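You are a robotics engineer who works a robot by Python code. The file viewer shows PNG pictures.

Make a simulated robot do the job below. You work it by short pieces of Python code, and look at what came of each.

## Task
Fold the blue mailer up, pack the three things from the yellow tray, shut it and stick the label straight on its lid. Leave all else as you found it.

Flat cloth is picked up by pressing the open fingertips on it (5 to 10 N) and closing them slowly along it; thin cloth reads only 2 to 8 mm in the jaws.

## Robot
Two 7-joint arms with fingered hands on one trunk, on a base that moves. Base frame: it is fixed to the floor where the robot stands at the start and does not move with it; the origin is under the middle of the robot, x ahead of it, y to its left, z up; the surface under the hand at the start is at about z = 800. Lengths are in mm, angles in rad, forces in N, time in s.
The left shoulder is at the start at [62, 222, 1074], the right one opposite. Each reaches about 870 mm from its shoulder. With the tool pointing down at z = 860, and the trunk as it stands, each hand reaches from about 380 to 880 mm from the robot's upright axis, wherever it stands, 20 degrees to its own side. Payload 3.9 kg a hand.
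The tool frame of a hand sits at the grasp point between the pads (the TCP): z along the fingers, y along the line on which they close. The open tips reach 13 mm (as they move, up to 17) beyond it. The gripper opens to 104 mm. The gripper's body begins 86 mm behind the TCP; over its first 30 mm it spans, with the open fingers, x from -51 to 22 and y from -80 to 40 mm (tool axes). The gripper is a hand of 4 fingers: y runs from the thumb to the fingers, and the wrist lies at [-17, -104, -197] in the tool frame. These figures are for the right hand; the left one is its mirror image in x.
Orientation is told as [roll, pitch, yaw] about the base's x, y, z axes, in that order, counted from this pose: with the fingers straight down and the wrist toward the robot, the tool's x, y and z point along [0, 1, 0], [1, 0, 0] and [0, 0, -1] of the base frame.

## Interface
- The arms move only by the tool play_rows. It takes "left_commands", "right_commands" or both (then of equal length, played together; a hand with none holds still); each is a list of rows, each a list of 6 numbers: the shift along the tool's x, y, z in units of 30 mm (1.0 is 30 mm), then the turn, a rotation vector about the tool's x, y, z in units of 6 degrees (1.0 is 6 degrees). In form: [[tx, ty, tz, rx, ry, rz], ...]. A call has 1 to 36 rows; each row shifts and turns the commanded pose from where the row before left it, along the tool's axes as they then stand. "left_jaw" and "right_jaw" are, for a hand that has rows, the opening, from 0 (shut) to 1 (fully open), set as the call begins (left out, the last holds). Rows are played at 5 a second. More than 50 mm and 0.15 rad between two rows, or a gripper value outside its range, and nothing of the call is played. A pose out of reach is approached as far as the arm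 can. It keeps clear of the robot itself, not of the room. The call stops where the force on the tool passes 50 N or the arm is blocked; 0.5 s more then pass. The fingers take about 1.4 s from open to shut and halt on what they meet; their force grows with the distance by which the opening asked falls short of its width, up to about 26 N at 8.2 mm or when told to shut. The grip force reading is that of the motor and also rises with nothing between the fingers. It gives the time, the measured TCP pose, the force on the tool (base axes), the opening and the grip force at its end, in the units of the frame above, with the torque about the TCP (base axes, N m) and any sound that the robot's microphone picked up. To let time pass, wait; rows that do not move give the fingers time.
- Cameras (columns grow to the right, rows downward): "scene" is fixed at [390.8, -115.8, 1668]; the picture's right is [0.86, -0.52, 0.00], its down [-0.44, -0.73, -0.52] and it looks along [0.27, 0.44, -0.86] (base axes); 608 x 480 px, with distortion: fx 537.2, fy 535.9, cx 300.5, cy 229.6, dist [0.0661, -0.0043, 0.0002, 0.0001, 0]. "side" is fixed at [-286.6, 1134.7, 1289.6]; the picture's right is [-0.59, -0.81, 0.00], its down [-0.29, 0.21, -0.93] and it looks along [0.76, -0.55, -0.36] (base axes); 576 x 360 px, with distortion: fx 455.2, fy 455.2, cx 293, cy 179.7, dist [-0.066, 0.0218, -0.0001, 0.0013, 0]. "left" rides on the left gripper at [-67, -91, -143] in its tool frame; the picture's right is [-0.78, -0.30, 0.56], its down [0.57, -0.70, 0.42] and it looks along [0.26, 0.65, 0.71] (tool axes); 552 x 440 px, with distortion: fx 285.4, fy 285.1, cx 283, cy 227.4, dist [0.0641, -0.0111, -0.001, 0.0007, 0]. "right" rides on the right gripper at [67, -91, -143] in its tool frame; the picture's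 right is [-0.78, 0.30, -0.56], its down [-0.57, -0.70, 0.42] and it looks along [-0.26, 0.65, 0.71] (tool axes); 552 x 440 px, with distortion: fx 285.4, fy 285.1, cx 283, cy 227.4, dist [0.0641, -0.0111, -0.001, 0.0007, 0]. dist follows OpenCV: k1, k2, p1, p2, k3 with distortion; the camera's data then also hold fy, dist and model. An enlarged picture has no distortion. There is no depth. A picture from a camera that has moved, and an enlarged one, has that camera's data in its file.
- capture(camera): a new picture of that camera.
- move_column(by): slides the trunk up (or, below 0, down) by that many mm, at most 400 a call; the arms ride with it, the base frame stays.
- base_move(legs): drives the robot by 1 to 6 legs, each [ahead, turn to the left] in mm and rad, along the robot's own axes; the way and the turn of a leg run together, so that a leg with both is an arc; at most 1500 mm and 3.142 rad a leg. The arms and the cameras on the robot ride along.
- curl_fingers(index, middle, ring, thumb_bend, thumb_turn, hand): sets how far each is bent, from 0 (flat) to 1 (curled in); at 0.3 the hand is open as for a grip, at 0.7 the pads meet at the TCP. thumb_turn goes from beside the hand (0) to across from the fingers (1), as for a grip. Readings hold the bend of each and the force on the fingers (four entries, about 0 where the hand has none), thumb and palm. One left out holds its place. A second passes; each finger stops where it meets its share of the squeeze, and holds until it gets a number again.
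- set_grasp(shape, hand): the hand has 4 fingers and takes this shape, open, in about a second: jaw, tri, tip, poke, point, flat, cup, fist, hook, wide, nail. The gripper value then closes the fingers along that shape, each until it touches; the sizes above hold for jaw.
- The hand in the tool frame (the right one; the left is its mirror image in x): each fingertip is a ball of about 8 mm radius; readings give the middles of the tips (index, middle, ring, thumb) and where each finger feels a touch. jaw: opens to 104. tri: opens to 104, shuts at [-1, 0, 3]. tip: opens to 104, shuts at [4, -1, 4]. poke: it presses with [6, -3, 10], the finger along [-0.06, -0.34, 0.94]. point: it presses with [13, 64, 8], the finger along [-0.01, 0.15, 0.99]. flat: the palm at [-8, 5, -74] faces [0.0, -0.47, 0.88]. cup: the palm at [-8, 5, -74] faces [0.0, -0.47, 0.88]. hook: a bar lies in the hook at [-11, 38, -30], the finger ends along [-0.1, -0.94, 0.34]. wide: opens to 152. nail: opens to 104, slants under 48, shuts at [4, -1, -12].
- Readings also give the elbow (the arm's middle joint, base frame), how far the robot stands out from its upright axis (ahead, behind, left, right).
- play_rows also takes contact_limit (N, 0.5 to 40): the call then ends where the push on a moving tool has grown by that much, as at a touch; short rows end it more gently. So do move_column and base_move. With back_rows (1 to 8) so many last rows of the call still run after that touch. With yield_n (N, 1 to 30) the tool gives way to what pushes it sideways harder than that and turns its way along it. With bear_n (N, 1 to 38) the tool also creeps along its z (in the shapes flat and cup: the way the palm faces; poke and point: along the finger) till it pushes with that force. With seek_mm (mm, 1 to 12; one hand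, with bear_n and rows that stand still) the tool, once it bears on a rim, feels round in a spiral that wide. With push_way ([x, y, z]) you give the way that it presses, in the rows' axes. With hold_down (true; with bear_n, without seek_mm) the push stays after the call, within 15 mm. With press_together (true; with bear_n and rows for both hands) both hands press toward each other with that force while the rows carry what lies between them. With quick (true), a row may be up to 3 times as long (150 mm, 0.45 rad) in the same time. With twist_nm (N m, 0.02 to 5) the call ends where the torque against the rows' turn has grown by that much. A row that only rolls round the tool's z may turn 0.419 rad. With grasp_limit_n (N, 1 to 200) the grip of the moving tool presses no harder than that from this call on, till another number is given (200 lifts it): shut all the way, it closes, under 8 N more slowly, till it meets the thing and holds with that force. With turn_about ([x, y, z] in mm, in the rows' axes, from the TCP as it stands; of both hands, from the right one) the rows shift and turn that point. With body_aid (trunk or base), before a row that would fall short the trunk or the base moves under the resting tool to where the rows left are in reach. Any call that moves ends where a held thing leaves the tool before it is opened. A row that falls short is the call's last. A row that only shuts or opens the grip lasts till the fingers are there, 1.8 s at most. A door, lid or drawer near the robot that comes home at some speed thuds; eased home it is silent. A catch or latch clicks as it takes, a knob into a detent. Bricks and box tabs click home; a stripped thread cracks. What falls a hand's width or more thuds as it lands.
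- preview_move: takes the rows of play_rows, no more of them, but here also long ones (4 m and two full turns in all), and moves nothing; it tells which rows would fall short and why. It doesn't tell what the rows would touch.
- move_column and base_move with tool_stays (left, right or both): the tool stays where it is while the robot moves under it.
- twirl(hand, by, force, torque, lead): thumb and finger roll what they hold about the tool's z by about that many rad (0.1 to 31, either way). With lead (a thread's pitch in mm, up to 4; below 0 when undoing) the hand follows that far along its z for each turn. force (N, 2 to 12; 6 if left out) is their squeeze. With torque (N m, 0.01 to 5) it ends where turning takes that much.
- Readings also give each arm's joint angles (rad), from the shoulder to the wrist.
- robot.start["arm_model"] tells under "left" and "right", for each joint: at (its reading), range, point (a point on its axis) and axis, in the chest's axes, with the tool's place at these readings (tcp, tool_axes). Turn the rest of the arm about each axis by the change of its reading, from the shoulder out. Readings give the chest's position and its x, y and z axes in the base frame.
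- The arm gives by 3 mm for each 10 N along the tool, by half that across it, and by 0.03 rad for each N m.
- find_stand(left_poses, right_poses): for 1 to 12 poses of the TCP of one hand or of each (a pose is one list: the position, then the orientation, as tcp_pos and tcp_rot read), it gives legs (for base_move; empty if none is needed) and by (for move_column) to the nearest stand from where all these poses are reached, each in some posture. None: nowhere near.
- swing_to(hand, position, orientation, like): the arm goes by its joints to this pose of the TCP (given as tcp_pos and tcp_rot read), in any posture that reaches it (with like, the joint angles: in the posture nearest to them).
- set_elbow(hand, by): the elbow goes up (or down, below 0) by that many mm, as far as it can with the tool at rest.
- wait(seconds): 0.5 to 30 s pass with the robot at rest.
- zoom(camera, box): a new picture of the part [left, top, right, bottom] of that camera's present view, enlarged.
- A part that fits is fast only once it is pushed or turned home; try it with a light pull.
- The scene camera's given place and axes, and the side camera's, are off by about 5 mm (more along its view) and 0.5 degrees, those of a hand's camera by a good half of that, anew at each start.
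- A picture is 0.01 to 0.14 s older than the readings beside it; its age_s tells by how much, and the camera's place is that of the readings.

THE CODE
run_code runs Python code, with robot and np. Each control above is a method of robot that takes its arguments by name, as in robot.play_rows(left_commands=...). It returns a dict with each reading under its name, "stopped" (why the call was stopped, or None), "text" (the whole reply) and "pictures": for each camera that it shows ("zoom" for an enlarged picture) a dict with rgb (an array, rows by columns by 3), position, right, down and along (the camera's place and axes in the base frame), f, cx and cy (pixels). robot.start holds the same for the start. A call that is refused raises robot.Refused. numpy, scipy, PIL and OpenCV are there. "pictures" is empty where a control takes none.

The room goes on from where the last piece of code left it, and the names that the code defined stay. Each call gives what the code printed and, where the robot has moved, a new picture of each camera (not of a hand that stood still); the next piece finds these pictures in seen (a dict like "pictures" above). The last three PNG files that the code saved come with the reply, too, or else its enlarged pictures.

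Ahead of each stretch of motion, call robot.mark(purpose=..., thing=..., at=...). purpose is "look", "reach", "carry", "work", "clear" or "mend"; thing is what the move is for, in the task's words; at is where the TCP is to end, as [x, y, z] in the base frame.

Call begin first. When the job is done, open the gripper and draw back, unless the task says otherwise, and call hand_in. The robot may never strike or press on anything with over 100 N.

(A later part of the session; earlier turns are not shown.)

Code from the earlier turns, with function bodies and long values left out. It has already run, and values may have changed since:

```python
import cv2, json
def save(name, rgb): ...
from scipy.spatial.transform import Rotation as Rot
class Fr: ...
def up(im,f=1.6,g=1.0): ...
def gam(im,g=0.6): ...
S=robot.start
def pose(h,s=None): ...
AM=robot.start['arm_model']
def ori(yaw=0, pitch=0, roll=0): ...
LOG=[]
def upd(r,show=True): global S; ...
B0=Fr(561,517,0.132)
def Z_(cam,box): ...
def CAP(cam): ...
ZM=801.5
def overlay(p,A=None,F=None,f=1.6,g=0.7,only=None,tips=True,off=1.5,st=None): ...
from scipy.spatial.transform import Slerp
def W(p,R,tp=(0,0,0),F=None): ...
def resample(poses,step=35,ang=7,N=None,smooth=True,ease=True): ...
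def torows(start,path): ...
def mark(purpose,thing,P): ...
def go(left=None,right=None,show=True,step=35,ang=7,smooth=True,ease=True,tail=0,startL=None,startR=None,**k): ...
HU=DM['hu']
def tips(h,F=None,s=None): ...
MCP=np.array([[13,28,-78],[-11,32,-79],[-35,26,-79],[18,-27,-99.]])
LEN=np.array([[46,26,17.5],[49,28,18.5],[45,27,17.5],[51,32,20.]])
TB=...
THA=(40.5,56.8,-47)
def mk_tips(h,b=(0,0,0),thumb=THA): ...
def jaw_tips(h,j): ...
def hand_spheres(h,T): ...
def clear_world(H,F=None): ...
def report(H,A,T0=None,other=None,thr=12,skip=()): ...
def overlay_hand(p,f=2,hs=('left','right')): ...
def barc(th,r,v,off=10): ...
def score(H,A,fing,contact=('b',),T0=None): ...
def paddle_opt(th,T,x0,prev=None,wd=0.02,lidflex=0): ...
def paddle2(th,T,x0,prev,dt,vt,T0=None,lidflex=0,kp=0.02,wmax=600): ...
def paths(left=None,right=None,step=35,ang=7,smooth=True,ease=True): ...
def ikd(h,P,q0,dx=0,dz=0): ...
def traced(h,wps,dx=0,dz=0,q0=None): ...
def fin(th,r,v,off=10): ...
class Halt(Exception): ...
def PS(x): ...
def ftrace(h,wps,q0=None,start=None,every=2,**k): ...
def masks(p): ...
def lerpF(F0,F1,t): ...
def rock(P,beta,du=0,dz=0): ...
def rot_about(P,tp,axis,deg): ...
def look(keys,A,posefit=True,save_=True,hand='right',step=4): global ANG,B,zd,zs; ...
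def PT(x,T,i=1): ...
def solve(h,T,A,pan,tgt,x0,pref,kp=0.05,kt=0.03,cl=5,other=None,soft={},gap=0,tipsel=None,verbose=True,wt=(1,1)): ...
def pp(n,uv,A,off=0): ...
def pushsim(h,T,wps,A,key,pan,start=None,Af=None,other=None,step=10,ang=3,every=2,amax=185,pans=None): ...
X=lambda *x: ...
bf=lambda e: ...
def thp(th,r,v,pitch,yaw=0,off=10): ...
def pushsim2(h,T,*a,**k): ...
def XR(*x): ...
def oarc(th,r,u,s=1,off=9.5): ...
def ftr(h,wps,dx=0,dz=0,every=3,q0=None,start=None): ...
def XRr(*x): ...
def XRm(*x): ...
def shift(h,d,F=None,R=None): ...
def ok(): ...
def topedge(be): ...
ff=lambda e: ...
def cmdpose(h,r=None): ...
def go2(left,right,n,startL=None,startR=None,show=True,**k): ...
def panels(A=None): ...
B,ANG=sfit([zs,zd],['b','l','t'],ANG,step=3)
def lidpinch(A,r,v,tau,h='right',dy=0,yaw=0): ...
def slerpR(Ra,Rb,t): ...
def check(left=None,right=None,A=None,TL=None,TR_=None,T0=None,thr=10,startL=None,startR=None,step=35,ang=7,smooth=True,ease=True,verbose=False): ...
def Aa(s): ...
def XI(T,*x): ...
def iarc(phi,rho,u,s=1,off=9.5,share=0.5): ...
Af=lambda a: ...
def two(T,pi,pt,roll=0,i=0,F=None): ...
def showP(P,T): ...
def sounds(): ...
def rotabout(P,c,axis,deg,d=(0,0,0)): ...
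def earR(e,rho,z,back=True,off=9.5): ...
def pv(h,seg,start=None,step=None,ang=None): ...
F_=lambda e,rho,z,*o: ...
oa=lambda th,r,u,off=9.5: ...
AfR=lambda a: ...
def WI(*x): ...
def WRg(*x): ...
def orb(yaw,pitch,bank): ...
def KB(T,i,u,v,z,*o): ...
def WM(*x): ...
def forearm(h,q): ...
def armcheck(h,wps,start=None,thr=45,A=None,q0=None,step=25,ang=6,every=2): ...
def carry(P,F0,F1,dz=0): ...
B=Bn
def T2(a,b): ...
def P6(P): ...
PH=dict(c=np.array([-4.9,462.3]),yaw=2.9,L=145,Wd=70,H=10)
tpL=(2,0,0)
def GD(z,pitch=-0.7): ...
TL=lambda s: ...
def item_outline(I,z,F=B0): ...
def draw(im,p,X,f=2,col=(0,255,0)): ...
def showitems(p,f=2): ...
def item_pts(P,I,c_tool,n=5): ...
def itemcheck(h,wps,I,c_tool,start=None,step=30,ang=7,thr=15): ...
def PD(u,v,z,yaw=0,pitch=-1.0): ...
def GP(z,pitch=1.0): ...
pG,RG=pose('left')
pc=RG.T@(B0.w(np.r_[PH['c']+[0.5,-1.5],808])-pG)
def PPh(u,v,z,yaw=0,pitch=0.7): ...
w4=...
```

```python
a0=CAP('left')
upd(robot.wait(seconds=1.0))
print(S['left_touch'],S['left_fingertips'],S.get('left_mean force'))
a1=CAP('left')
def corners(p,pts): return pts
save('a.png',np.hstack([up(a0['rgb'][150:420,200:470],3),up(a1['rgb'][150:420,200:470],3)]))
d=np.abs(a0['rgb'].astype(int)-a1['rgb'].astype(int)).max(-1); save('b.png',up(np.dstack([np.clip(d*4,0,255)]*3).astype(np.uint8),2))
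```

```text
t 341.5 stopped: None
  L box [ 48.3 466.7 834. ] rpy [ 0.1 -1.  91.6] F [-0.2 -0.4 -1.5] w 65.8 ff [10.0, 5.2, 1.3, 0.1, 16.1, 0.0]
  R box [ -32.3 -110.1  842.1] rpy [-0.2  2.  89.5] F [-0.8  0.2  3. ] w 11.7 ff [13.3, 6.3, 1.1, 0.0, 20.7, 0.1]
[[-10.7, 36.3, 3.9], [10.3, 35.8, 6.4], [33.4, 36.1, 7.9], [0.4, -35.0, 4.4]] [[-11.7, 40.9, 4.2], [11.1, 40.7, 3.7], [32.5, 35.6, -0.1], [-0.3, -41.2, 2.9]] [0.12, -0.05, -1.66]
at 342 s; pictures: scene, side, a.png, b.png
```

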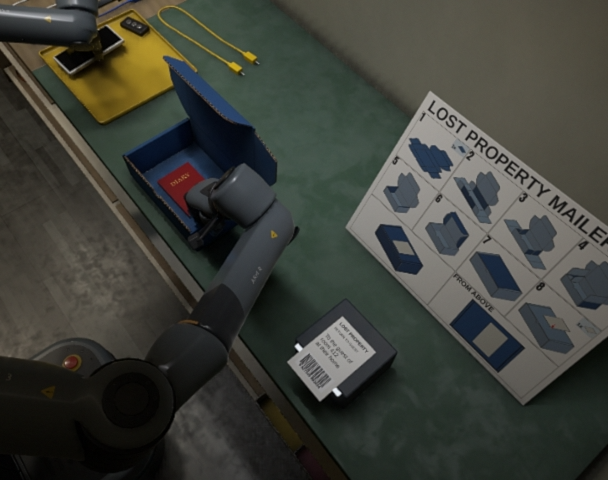

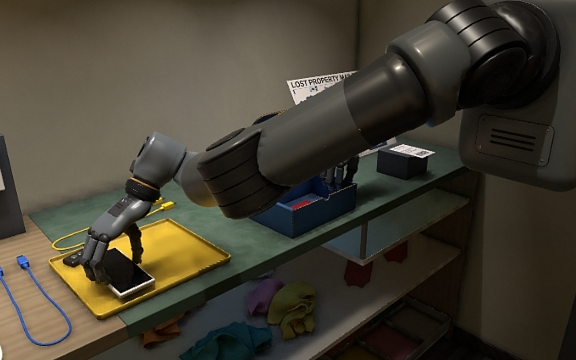

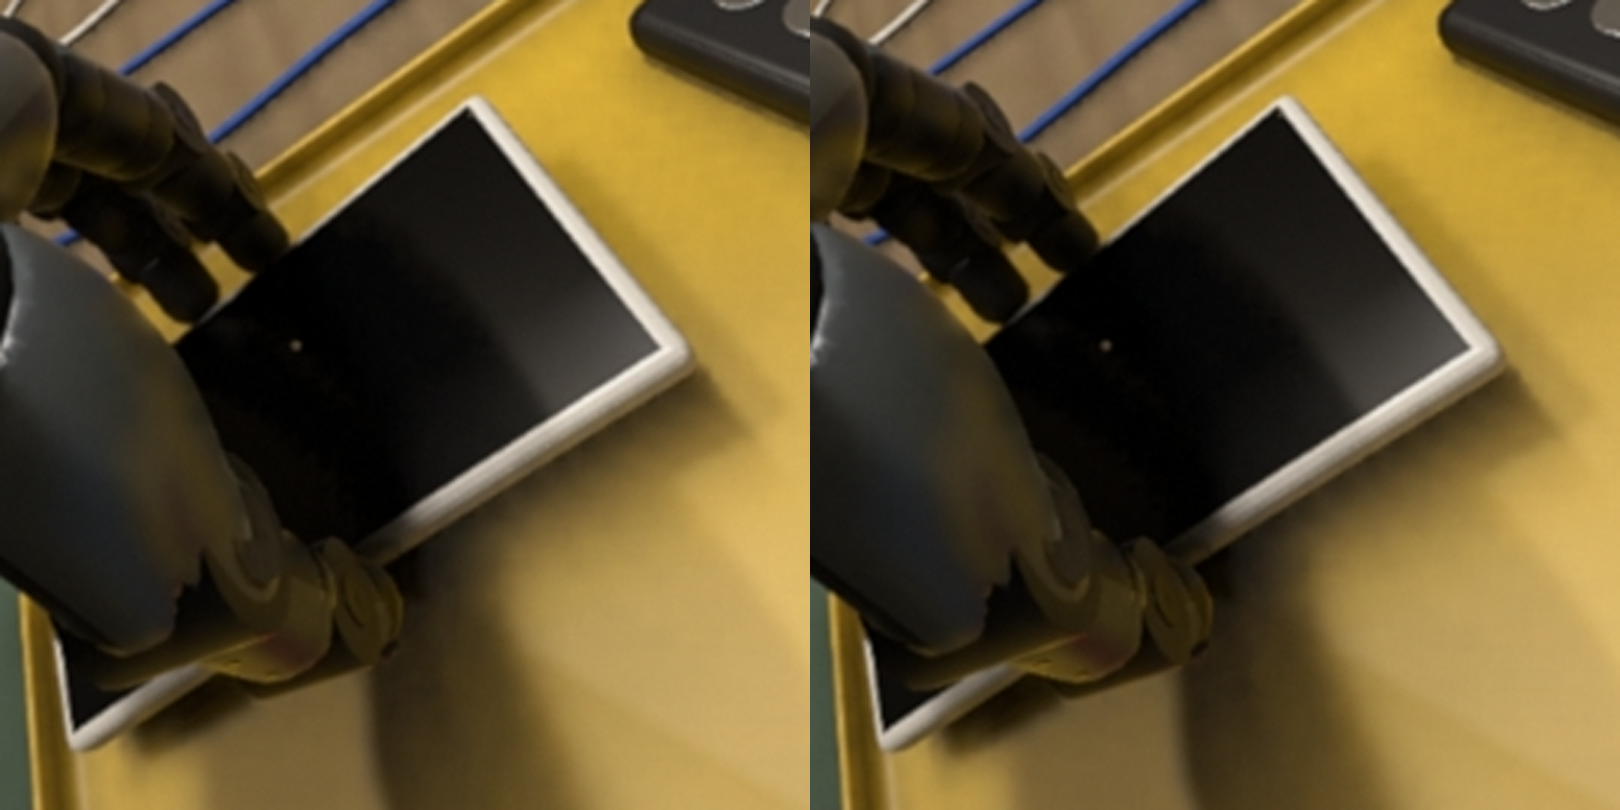

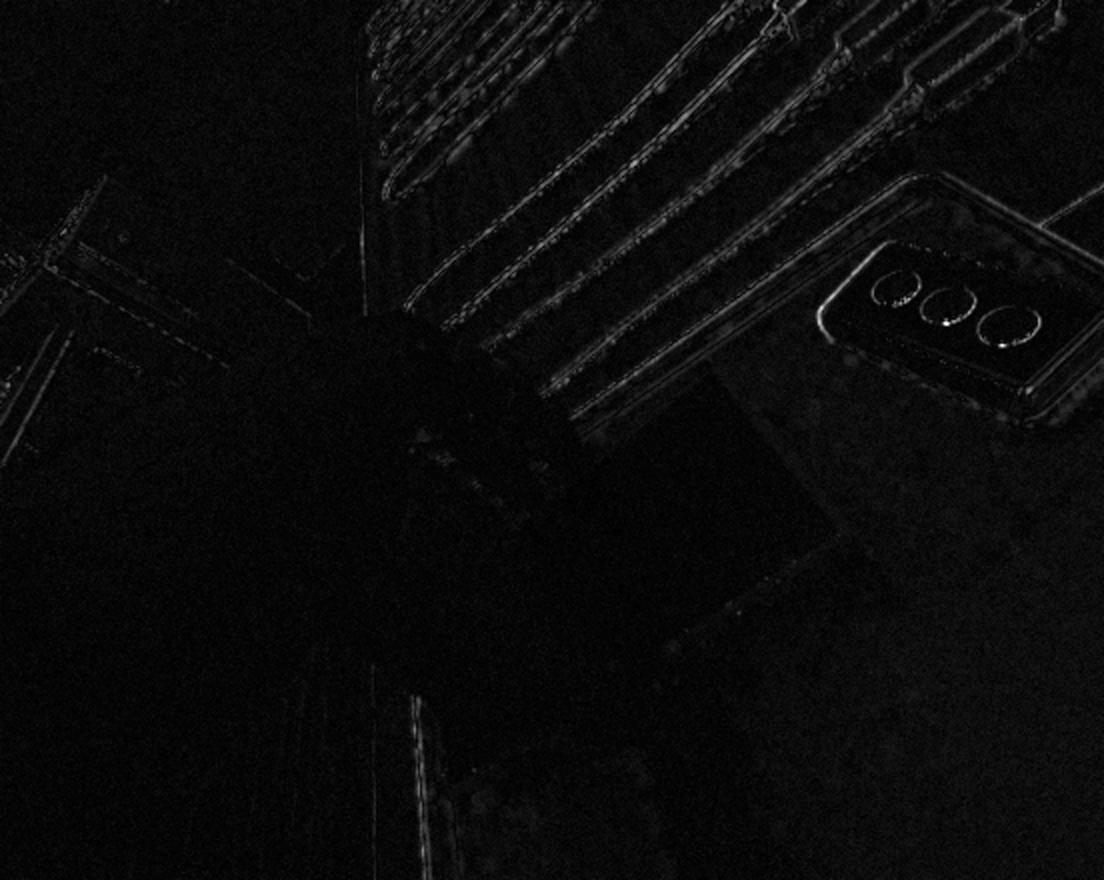

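```python
print('THA',THA,'MCP',MCP,'LEN',LEN)
P=panels()
for n in('dL','t','l','f'): print(n,np.round(np.array(P[n][1]),1).tolist())
print(HU,ZM)
print([ (j['range']) for j in robot.start['arm_model']['right']['joints']] if 'joints' in robot.start['arm_model']['right'] else robot.start['arm_model']['right'].keys())
d={}
for r in LOG:
    for h in('left','right'):
        b=r.get(h+'_bend'); T=r.get(h+'_fingertips')
        if b is None or max(r[h+'_finger forces'])>0.6: continue
        T=np.array(T); T[:,0]*=(-1 if h=='left' else 1)
        d[('i',round(b[0],1))]=(b[0],T[0].tolist()); d[('t',round(b[3],1),round(b[4],1))]=(b[3:],T[3].tolist())
for k in sorted(d,key=str): print(k,d[k])
```

```text
THA (40.5, 56.8, -47) MCP [[ 13.  28. -78.]
 [-11.  32. -79.]
 [-35.  26. -79.]
 [ 18. -27. -99.]] LEN [[46.  26.  17.5]
 [49.  28.  18.5]
 [45.  27.  17.5]
 [52.  34.  21. ]]
dL [[144.0, 102.3], [146.0, 112.0], [151.0, 122.0], [160.0, 132.0], [174.0, 143.0], [204.3, 160.6], [257.9, 160.6], [278.0, 102.3]]
t [[284.3, -97.0], [284.3, 97.0], [325.8, 97.0], [339.8, 91.0], [345.8, 77.0], [345.8, -77.0], [339.8, -91.0], [325.8, -97.0]]
l [[141.3, -102.3], [141.3, 102.3], [284.3, 102.3], [284.3, -102.3]]
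f [[-73.3, -110.2], [-73.3, 110.2], [-141.3, 110.2], [-141.3, 10.0], [-131.0, 5.0], [-131.0, -5.0], [-141.3, -10.0], [-141.3, -110.2]]
73.3 801.5
dict_keys(['at', 'range', 'point', 'axis', 'slides', 'tcp', 'tool_axes'])
('i', 0.0) (0.0, [17.1, 96.2, -24.6])
('i', 0.1) (0.05, [16.6, 90.8, -18.9])
('i', 0.2) (0.16, [15.1, 78.7, -8.7])
('i', 0.3) (0.34, [12.5, 53.8, 4.1])
('i', 0.4) (0.38, [11.2, 49.8, 3.5])
('i', 0.5) (0.52, [9.5, 30.7, 4.3])
('i', 0.6) (0.55, [8.9, 28.1, 4.1])
('i', 0.7) (0.65, [7.1, 14.3, 4.0])
('t', 0.0, 0.0) ([0.0, 0.0], [107.0, -47.6, -88.8])
('t', 0.1, 0.0) ([0.05, 0.0], [108.2, -43.5, -87.7])
('t', 0.3, 0.0) ([0.33, 0.0], [40.2, 56.8, -47.1])
('t', 0.3, 0.9) ([0.33, 0.95], [4.6, -61.8, 1.1])
('t', 0.3, 1.0) ([0.33, 0.98], [-0.2, -55.0, 2.6])
('t', 0.4, 1.0) ([0.39, 0.98], [-0.4, -50.7, 2.8])
('t', 0.5, 1.0) ([0.5, 1.0], [0.0, -32.5, 2.1])
('t', 0.6, 1.0) ([0.64, 1.0], [0.1, -16.2, 2.7])
('t', 0.7, 0.0) ([0.7, 0.0], [41.3, 55.8, -47.3])
at 342 s; pictures: none, as the robot has not moved
```

```python
TB[0]=[(0,(17,96,-24)),(0.05,(16.6,90.8,-18.9)),(0.16,(15.1,78.7,-8.7)),(0.3,(12.5,59,3.2)),(0.63,(7.6,17.4,4.1)),(0.7,(7,8,4))]
def clapR(h,gam_,beta):
    s=1 if h=='left' else -1; g=np.radians(gam_)
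    z=np.array([np.cos(g),-s*np.sin(g),0]); x=np.array([0,0,-s*1.]); R=np.c_[x,np.cross(z,x),z]
    return Rot.from_euler('y',beta,degrees=True).as_matrix()@R
def lidpt(h,lam,r,w,xf):
    "lam: lid's angle from level; r up the lid, w outward of the flap's crease, xf in front of the lid"
    s=1 if h=='left' else -1; T,_=panels(dict(ANG,l=0))['l']; H0=T[:3,:3]@[141.3,0,ZM]+T[:3,3]; a=np.radians(lam)
    return H0+r*np.array([-np.cos(a),0,np.sin(a)])+xf*np.array([-np.sin(a),0,-np.cos(a)])+np.array([0,s*(102.3+w),0])
def AL(lam,**k): return dict(ANG,l=(180-lam)-ANG['b'] ,**k)
for l in(-2,10,60):
    T,_=panels(dict(ANG,l=l))['l']; e=T[:3,:3]@[1,0,0]; print(l,np.round(e,2),np.round(T[:3,:3]@[141.3,0,ZM]+T[:3,3],1),'lam',np.degrees(np.arctan2(e[2],-e[0])))
for b in(0.12,0.16,0.2,0.25):
    T=mk_tips('right',(b,0,0)); C,r,L=hand_spheres('right',T); 
    for nm in('idx1','idx2','idx3'):
        c=C[L==nm]; d=c[-1]-c[0]; print(b,nm,'%.0f'%np.degrees(np.arctan2(d[1],d[2])),end='; ')
    print()
print(np.round(AM['right']['range'],2))
```

```text
-2 [0.07 0.   1.  ] [ 75.7   0.  869.5] lam 93.99178828073698
10 [-0.14  0.    0.99] [ 75.7   0.  869.5] lam 81.99178828073697
60 [-0.85  0.    0.53] [ 75.7   0.  869.5] lam 31.991788280736987
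0.12 idx1 55; 0.12 idx2 31; 0.12 idx3 13; 
0.16 idx1 51; 0.16 idx2 27; 0.16 idx3 10; 
0.2 idx1 47; 0.2 idx2 22; 0.2 idx3 5; 
0.25 idx1 41; 0.25 idx2 17; 0.25 idx3 0; 
[[-1.15  2.97]
 [-0.4   2.57]
 [-2.57  2.57]
 [ 0.03  2.51]
 [-2.86  2.86]
 [-2.01  2.01]
 [-3.    3.  ]]
at 342 s; pictures: none, as the robot has not moved
```

```python
THU=(40.2,56.8,-47.1)
def TC(h,b=0.2): return mk_tips(h,(b,0,0),THU)
def clap_path(h,gm=45,beta=30,b=0.2,r0=100,lam0=94,dtip=41,fin=102,lam_end=33):
    T=TC(h,b); R=clapR(h,gm,beta); P=lambda lam,r,w,xf: W(lidpt(h,lam,r,w,xf),R,T[0])
    e=lambda th:(58.3*np.cos(np.radians(th))-1.5,58.3*np.sin(np.radians(th))-19)
    def f(th): t=np.radians(th); return (dtip*np.cos(t)+9.5*np.sin(t),dtip*np.sin(t)-9.5*np.cos(t))
    pre=[P(lam0,r0,85,-38),P(lam0,r0,58,-30)]
    fold=[P(lam0-3,r0,*e(0)),P(lam0-12,r0,*e(6)),P(lam0-12,r0,*e(25)),P(lam0-11,r0,*e(45)),P(lam0-11,r0,*f(62)),P(lam0-11,r0,*f(82)),P(lam0-13,r0,*f(fin))]
    low=[P(l,r0,*f(fin)) for l in np.linspace(lam0-25,lam_end,4)]
    return pre,fold,low
for beta in(15,30,45):
    print('== beta',beta)
    for h,s0 in(('left',PPh(-10,20,905)),('right',W((-33,-112,900),ori(90,0)))):
        pre,fold,low=clap_path(h,beta=beta)
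        q0=S[h+'_joint angles'] if h=='right' else armcheck('left',w4[:4],thr=0)
        mid=[W((-20,(1 if h=='left' else -1)*185,960),Slerp([0,1],Rot.from_matrix([B.R.T@s0[1],B.R.T@pre[0][1]]))(0.6).as_matrix())]
        print(h); ftr(h,mid+pre+fold+low,start=s0,q0=q0,every=2)
```

```text
== beta 15
left
dx 0 dz 0 maxerr 0 max joint step 0.17
  q4  2.0  2.2  2.3  2.3  2.3  2.2  2.0  1.9  1.9  2.0  2.0  1.9
  q5  0.3  0.2  0.2  0.1  0.0 -0.1 -0.2 -0.3 -0.5 -0.6 -0.8 -1.0
  q6 -1.4 -1.2 -1.1 -0.9 -0.8 -0.7 -0.6 -0.5 -0.5 -0.5 -0.4 -0.2
  q7  1.4  1.6  1.7  1.8  2.0  2.0  2.1  2.2  2.2  2.2  2.2  2.3
right
dx 0 dz 0 maxerr 0 max joint step 0.13
  q4  1.4  1.4  1.5  1.5  1.5  1.6  1.6  1.7  1.8  1.8  1.8  1.8  1.8  1.8  2.0  2.0  2.0
  q5 -1.2 -1.0 -0.9 -0.8 -0.7 -0.5 -0.4 -0.3 -0.3 -0.2 -0.1 -0.1 -0.2 -0.4 -0.4 -0.6 -0.8
  q6  1.1  1.0  0.9  0.9  0.8  0.7  0.6  0.4  0.3  0.1 -0.1 -0.2 -0.4 -0.5 -0.5 -0.4 -0.2
  q7  1.9  1.9  1.9  2.0  2.0  2.1  2.1  2.1  2.1  2.2  2.2  2.1  2.1  2.1  2.1  2.1  2.1
== beta 30
left
dx 0 dz 0 maxerr 0 max joint step 0.10
  q4  2.0  2.2  2.3  2.3  2.3  2.3  2.1  2.0  2.0  2.2  2.2  2.1
  q5  0.3  0.3  0.3  0.3  0.2  0.2  0.1 -0.0 -0.2 -0.3 -0.5 -0.6
  q6 -1.4 -1.3 -1.2 -1.0 -1.0 -1.0 -1.0 -0.9 -1.0 -1.0 -1.0 -0.9
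  q7  1.5  1.6  1.7  1.8  1.9  2.0  2.1  2.3  2.3  2.3  2.3  2.4
right
dx 0 dz 0 maxerr 0 max joint step 0.12
  q4  1.4  1.4  1.5  1.5  1.6  1.6  1.7  1.8  1.8  1.9  1.9  1.9  2.0  2.0  2.1  2.2  2.2  2.1
  q5 -1.2 -1.1 -1.0 -0.8 -0.8 -0.7 -0.6 -0.5 -0.4 -0.3 -0.1 -0.0  0.0 -0.0 -0.1 -0.3 -0.4 -0.6
  q6  1.0  1.0  0.9  0.8  0.7  0.6  0.5  0.4  0.2  0.0 -0.2 -0.4 -0.6 -0.8 -0.9 -1.0 -1.0 -0.8
  q7  1.9  2.0  2.0  2.1  2.2  2.3  2.3  2.4  2.5  2.5  2.6  2.6  2.6  2.6  2.6  2.6  2.6  2.7
== beta 45
left
dx 0 dz 0 maxerr 0 max joint step 0.10
  q4  2.0  2.2  2.2  2.3  2.3  2.3  2.1  2.0  2.1  2.2  2.2  2.3
  q5  0.3  0.3  0.4  0.4  0.4  0.4  0.4  0.3  0.2  0.1 -0.1 -0.2
  q6 -1.4 -1.4 -1.3 -1.2 -1.2 -1.2 -1.2 -1.2 -1.3 -1.4 -1.4 -1.3
  q7  1.5  1.6  1.7  1.8  1.9  2.0  2.2  2.3  2.4  2.4  2.5  2.5
right
dx 0 dz 0 maxerr 0 max joint step 0.16
  q4  1.4  1.4  1.5  1.5  1.6  1.6  1.7  1.7  1.8  1.9  2.0  2.0  2.0  2.0  2.1  2.3  2.3  2.3
  q5 -1.2 -1.1 -1.0 -0.9 -0.9 -0.8 -0.7 -0.7 -0.6 -0.4 -0.2  0.1  0.3  0.5  0.5  0.3  0.2  0.0
  q6  1.0  1.0  0.9  0.8  0.7  0.6  0.5  0.4  0.2  0.1 -0.1 -0.3 -0.5 -0.7 -0.9 -1.0 -1.2 -1.2
  q7  1.9  2.0  2.1  2.2  2.3  2.5  2.6  2.8  2.9  3.0  3.0  3.0  3.0  3.0  3.0  3.0  3.0  3.0
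at 342 s; pictures: none, as the robot has not moved
```

```python
BETA=27; GM=45
preR,foldR,lowR=clap_path('right',gm=GM,beta=BETA)
Rw=clapR('right',GM,BETA); waitR=W(lidpt('right',94,100,120,10),Rw,TC('right')[0])
def slR(P0,P1,s): return Slerp([0,1],Rot.from_matrix([B.R.T@P0[1],B.R.T@P1[1]]))(s).as_matrix()
pR=pose('right')
wR=[W((-32,-111,872),ori(89,-2)),W((-32,-128,912),slR(pR,waitR,0.08)),W((-20,-180,950),slR(pR,waitR,0.45)),waitR]
print(B.l(waitR[0]))
def PPh(u,v,z,yaw=0,pitch=0.7,roll=0): return W((u,v,z),ori(yaw,pitch,roll),tpL)
w4=[W((-12,425,870),ori(84,0.7,1),tpL,B0),W((-48,270,905),ori(44,0.7,3),tpL,B0),PPh(-18,115,912,8,roll=4),PPh(-12,22,908,0,roll=4),PPh(-6,7,875,roll=4),PPh(-4,6,852,roll=4),PPh(-4,6,839,roll=4)]
check(left=w4,right=wR,TR_=jaw_tips('right',0.35),thr=14,step=30,ang=6)
q=armcheck('right',wR); print(q.round(2))
r=go(left=w4,right=wR,step=30,ang=6,dry=True)
def itemcheck(h,wps,I,c_tool,start=None,step=30,ang=7,thr=15):
    for i,P in enumerate(resample([start or pose(h)]+wps,step=step,ang=ang)):
        s=report(item_pts(P,I,c_tool),ANG,thr=thr)
        if s: print(i,'item:',s)
itemcheck('left',w4,PH,pc+[0,0,2],thr=20)
```

```text
[  23.447 -166.883  978.877]
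0 L: tray[thT 9 idxT 9 midT 10 ringT 14] | R: oR[thT 14] iR[ringT 12 midT 12 idxT 13]
1 L:  | R: rR[midT 11 ringT 12 idxT 13] iR[midT 11 ringT 12 idxT 13]
26 L: l[mid1 13] | R: 
27 L: f[th2 11 th3 13] b[mid2 13] l[mid1 11 mid2 12] | R: 
28 L: f[th2 10 th3 13] b[mid2 11 mid1 11] l[mid1 10 mid2 11] | R: 
29 rows
[ 0.08  0.9  -0.61  2.09 -0.1  -0.73  2.65]
every row is in reach
left fingertips at the last pose, as now bent (base frame): [[562.0, 505.0, 835.0], [558.0, 527.0, 836.0], [549.0, 547.0, 842.0], [479.0, 502.0, 836.0]]
right fingertips at the last pose, as now bent (base frame): [[590.0, 340.0, 981.0], [581.0, 338.0, 964.0], [572.0, 334.0, 947.0], [571.0, 350.0, 981.0]]
0 item: tray[item 7]
10 item: oL[item 19] rL[item 18] iL[item 19]
19 item: base[item 15] table[item 18]
at 342 s; pictures: scene, side
```

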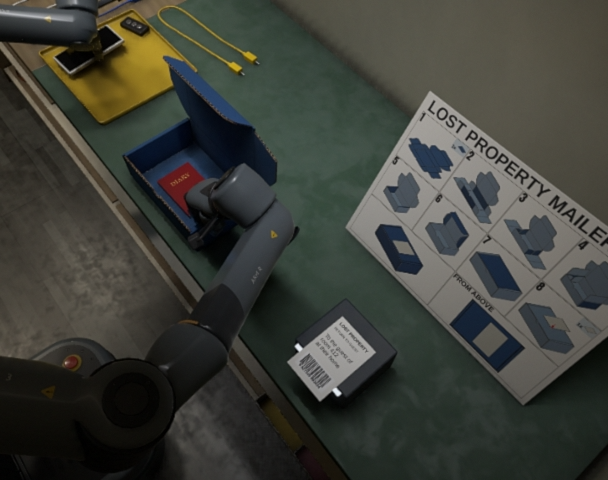

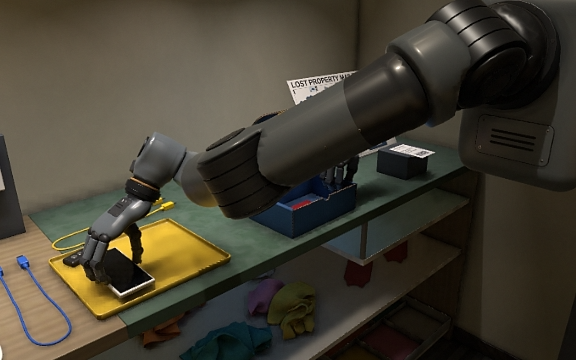

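```python
mark('clear','blue mailer',waitR)
st=pose('right'); rows=[[0]*6]*2+torows(st,resample([st]+wR,step=30,ang=7.5))
upd(robot.play_rows(right_commands=rows,right_jaw=0.35)); ok(); print(sounds(),S['right_joint angles'],S['chest position'])
print(S['left_touch'])
if abs(S['left_grip_width']-65.8)<0.8 and np.linalg.norm(pose('right')[0]-waitR[0])<12:
    mark('carry','phone',PPh(-4,6,831,roll=4))
    go(left=w4,step=26,ang=6); ok()
    print(S['left_touch'],tips('left'))
save('a.png',overlay(CAP('left'),f=2)); save('b.png',overlay(Z_('scene',[60,45,380,330]),f=2)); save('c.png',overlay(CAP('right'),f=2))
```

```text
t 349.0 stopped: None
  L box [ 48.2 466.3 834.1] rpy [ 0.1 -1.  91.6] F [ 0.3  0.1 -2. ] w 64.5 ff [9.1, 5.3, 0.7, 0.0, 15.4, 0.0]
  R box [  23.6 -166.6  980.8] rpy [ 70.3  18.6 -48.3] F [0.2 0.2 0.4] w 37.6 ff [0.1, 0.0, 0.0, 0.0, 0.1, 0.1]
[] [0.075, 0.887, -0.597, 2.1, -0.098, -0.733, 2.63] [-31.4, 431.8, 1233.5]
[[-10.2, 36.0, 5.1], [11.1, 35.8, 6.3], [36.2, 36.2, 8.4], [0.3, -36.0, 3.9]]
at 349 s; pictures: scene, right, side, a.png, b.png, c.png
```

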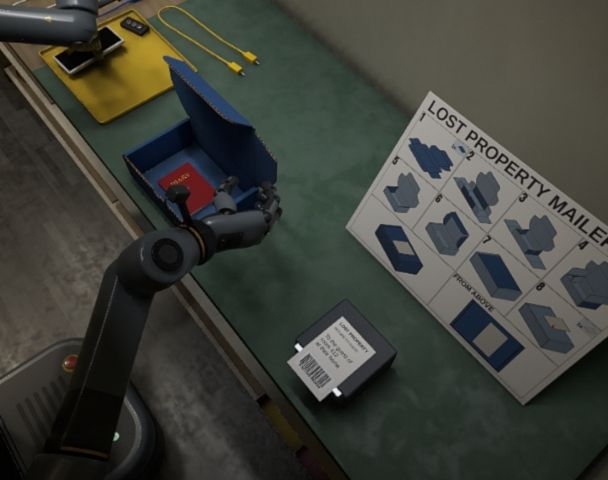

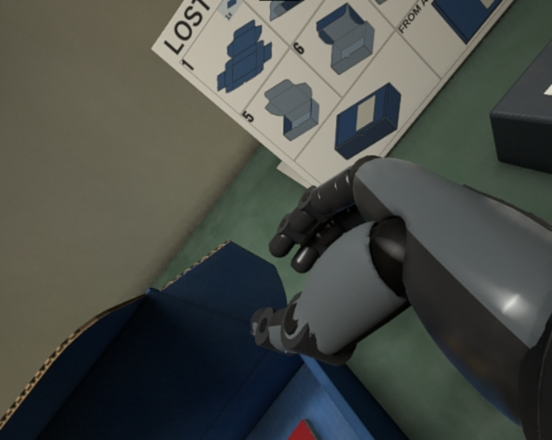

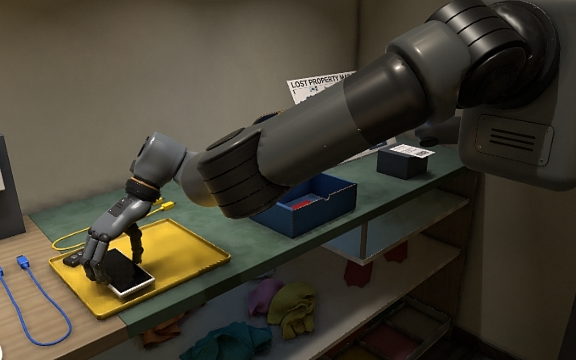

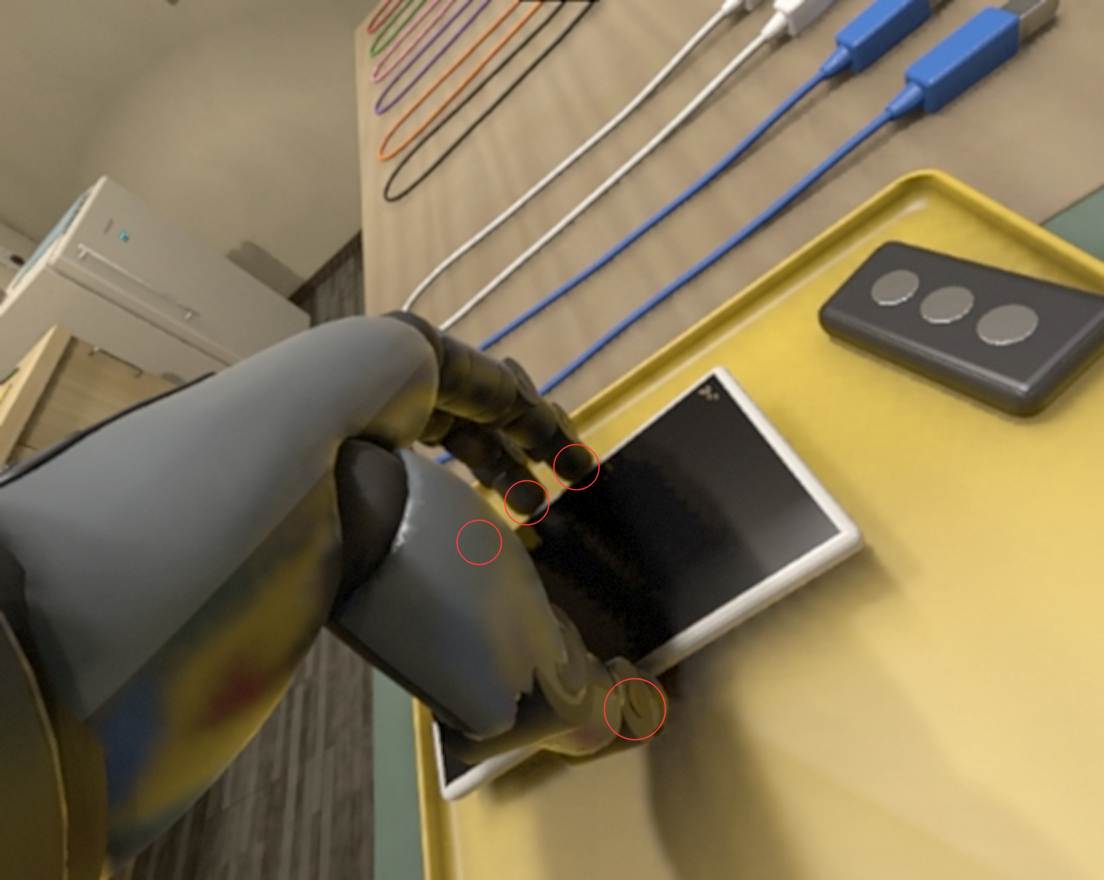

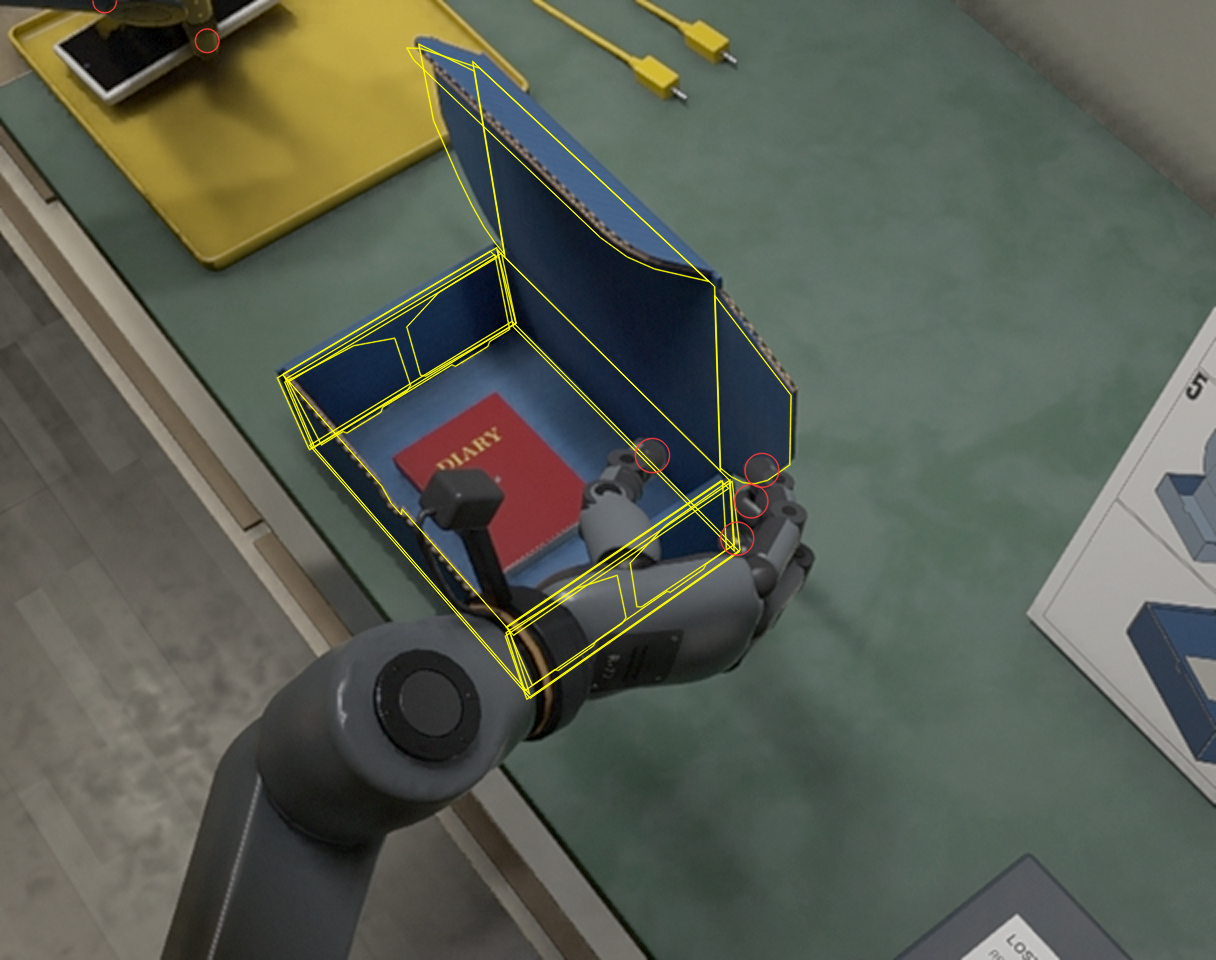

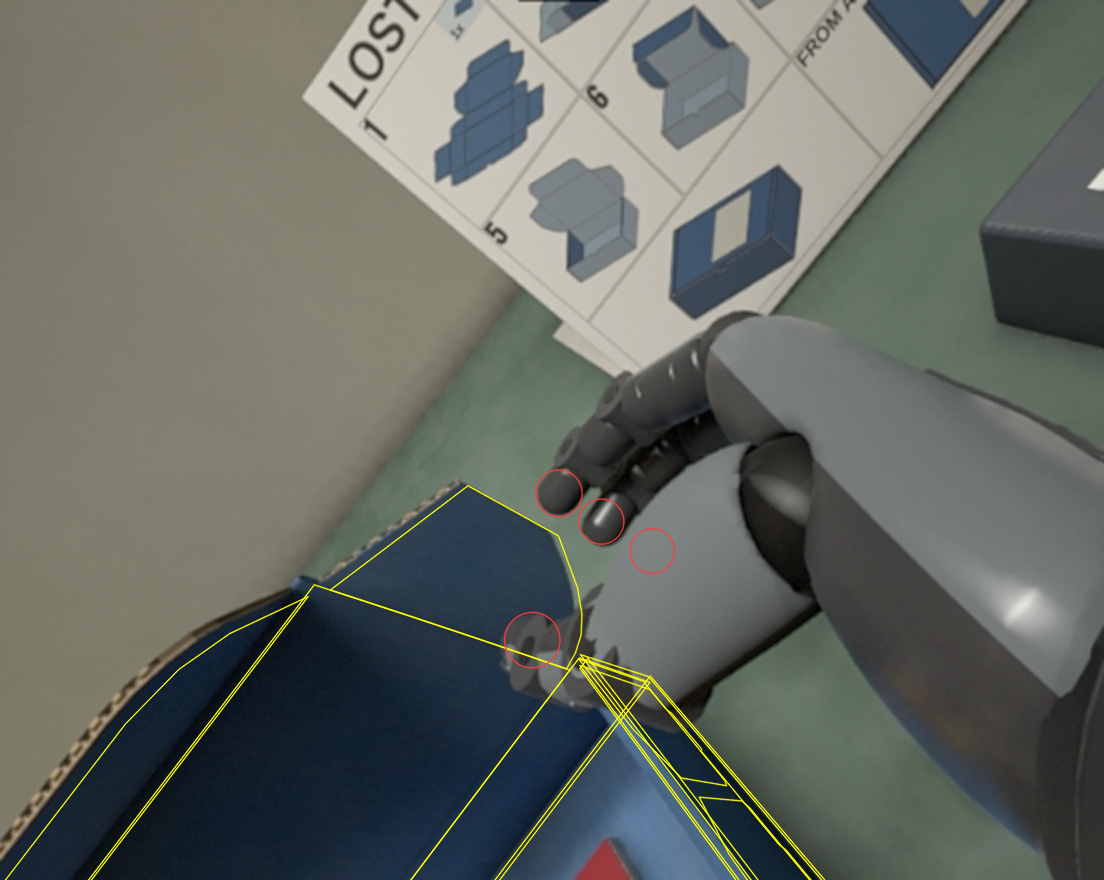

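```python
a2=CAP('left')
def shift(a,b,box):
    x0,y0,x1,y1=box; f=lambda p:cv2.cvtColor(p['rgb'].astype(np.uint8),cv2.COLOR_RGB2GRAY)[y0:y1,x0:x1].astype(np.float32)
    M=np.eye(2,3,dtype=np.float32); cv2.findTransformECC(f(a),f(b),M,cv2.MOTION_TRANSLATION); return M[:,2]
sh=[shift(a1,a2,b) for b in((405,250,440,285),(342,175,375,205),(215,378,240,403))]; print(np.round(sh,2))
if np.abs(sh).max()<1.5:
    mark('carry','phone',PPh(-4,6,831,roll=4))
    go(left=w4,step=28,ang=6); ok()
    print(S['left_touch'],tips('left'))
save('a.png',overlay(CAP('left'),f=2)); save('b.png',overlay(Z_('scene',[60,45,380,330]),f=2))
```

```text
[[ 0.24  0.06]
 [ 0.86  0.76]
 [-1.37 -0.64]]
t 350.4 stopped: stopped in row 5 (left hand): the held thing left the tool; the commanded pose is now the measured one
  L box [ 33.3 417.4 876.6] rpy [ 1.1 -0.8 78.8] F [0.1 0.4 0.7] w 25.3 ff [0.0, 0.0, 0.1, 0.0, 0.0, 0.1]
  R box [  24.7 -165.9  979.7] rpy [ 70.1  18.6 -48.2] F [ 1.1  0.7 -0.3] w 37.6 ff [0.0, 0.1, 0.0, 0.1, 0.0, 0.0]
Traceback (most recent call last):
  File "code201", line 8, in <module>
    go(left=w4,step=28,ang=6); ok()
                               ~~^^
  File "code87", line 2, in ok
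    if S['stopped']: raise Halt(S['stopped'])
                     ^^^^^^^^^^^^^^^^^^^^^^^^
Halt: stopped in row 5 (left hand): the held thing left the tool; the commanded pose is now the measured one
at 351 s; pictures: scene, left, side
```

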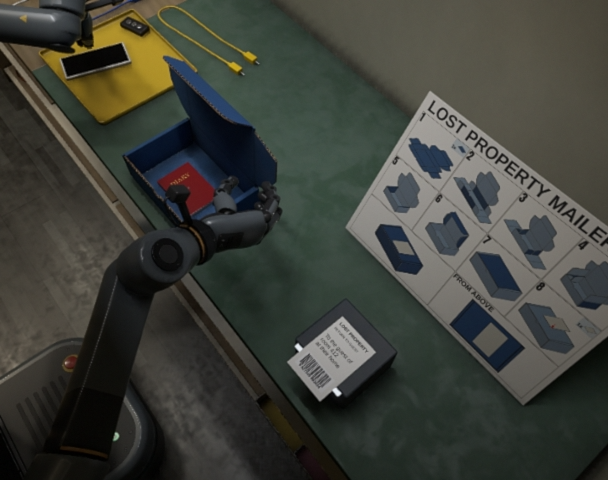

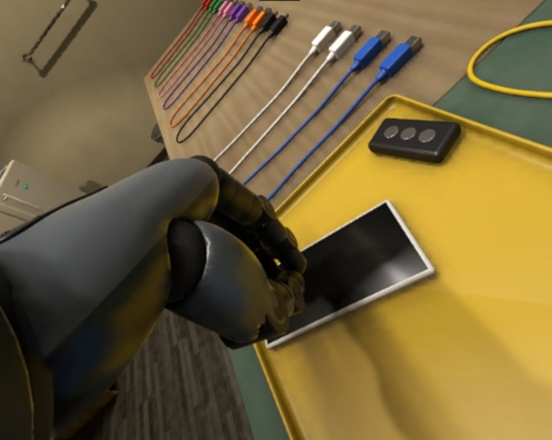

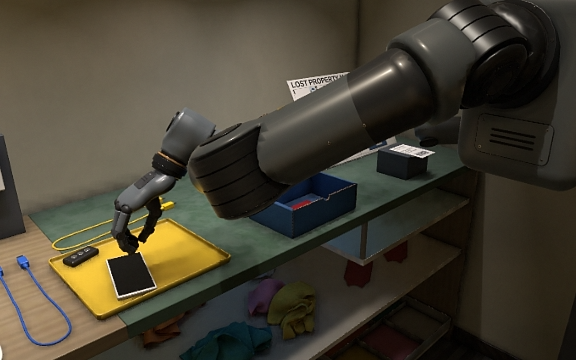

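```python
print(sounds()); print(S['text'][:300]); print(S['left_fingertips'],S['left_bend'])
cl=CAP('left'); zs1=Z_('scene',[30,0,170,110]); zd1=Z_('side',[40,215,200,315]); zl=Z_('left',[240,80,500,360])
save('a.png',gam(up(zl['rgb'],2),0.8)); save('b.png',gam(up(zs1['rgb'],2),0.8)); save('c.png',gam(up(zd1['rgb'],2),0.8))
print(zl['rgb'].shape,zs1['rgb'].shape,zd1['rgb'].shape)
```

```text
[]
time_s: 350.4
left_tcp_pos: [486.3, 922.8, 876.6]
left_tcp_rot: [0.02, -0.014, 1.546]
left_wrist_force: [0.0, 0.4, 0.7]
left_moment: [-0.01, -0.01, 0.01]
left_grip_width: 25.3
left_finger_force: 18.3
left_shape: jaw
left_bend: [0.69, 0.64, 0.53, 0.85, 1.0]
left_finger forces: [0.0, 0.0, 0.1, 0.0, 0.
[[-8.4, 13.5, 0.4], [11.3, 18.2, 2.3], [32.3, 29.3, -0.4], [-2.0, -2.8, -3.4]] [0.69, 0.64, 0.53, 0.85, 1.0]
(443, 552, 3) (480, 608, 3) (358, 576, 3)
at 351 s; pictures: a.png, b.png, c.png
```

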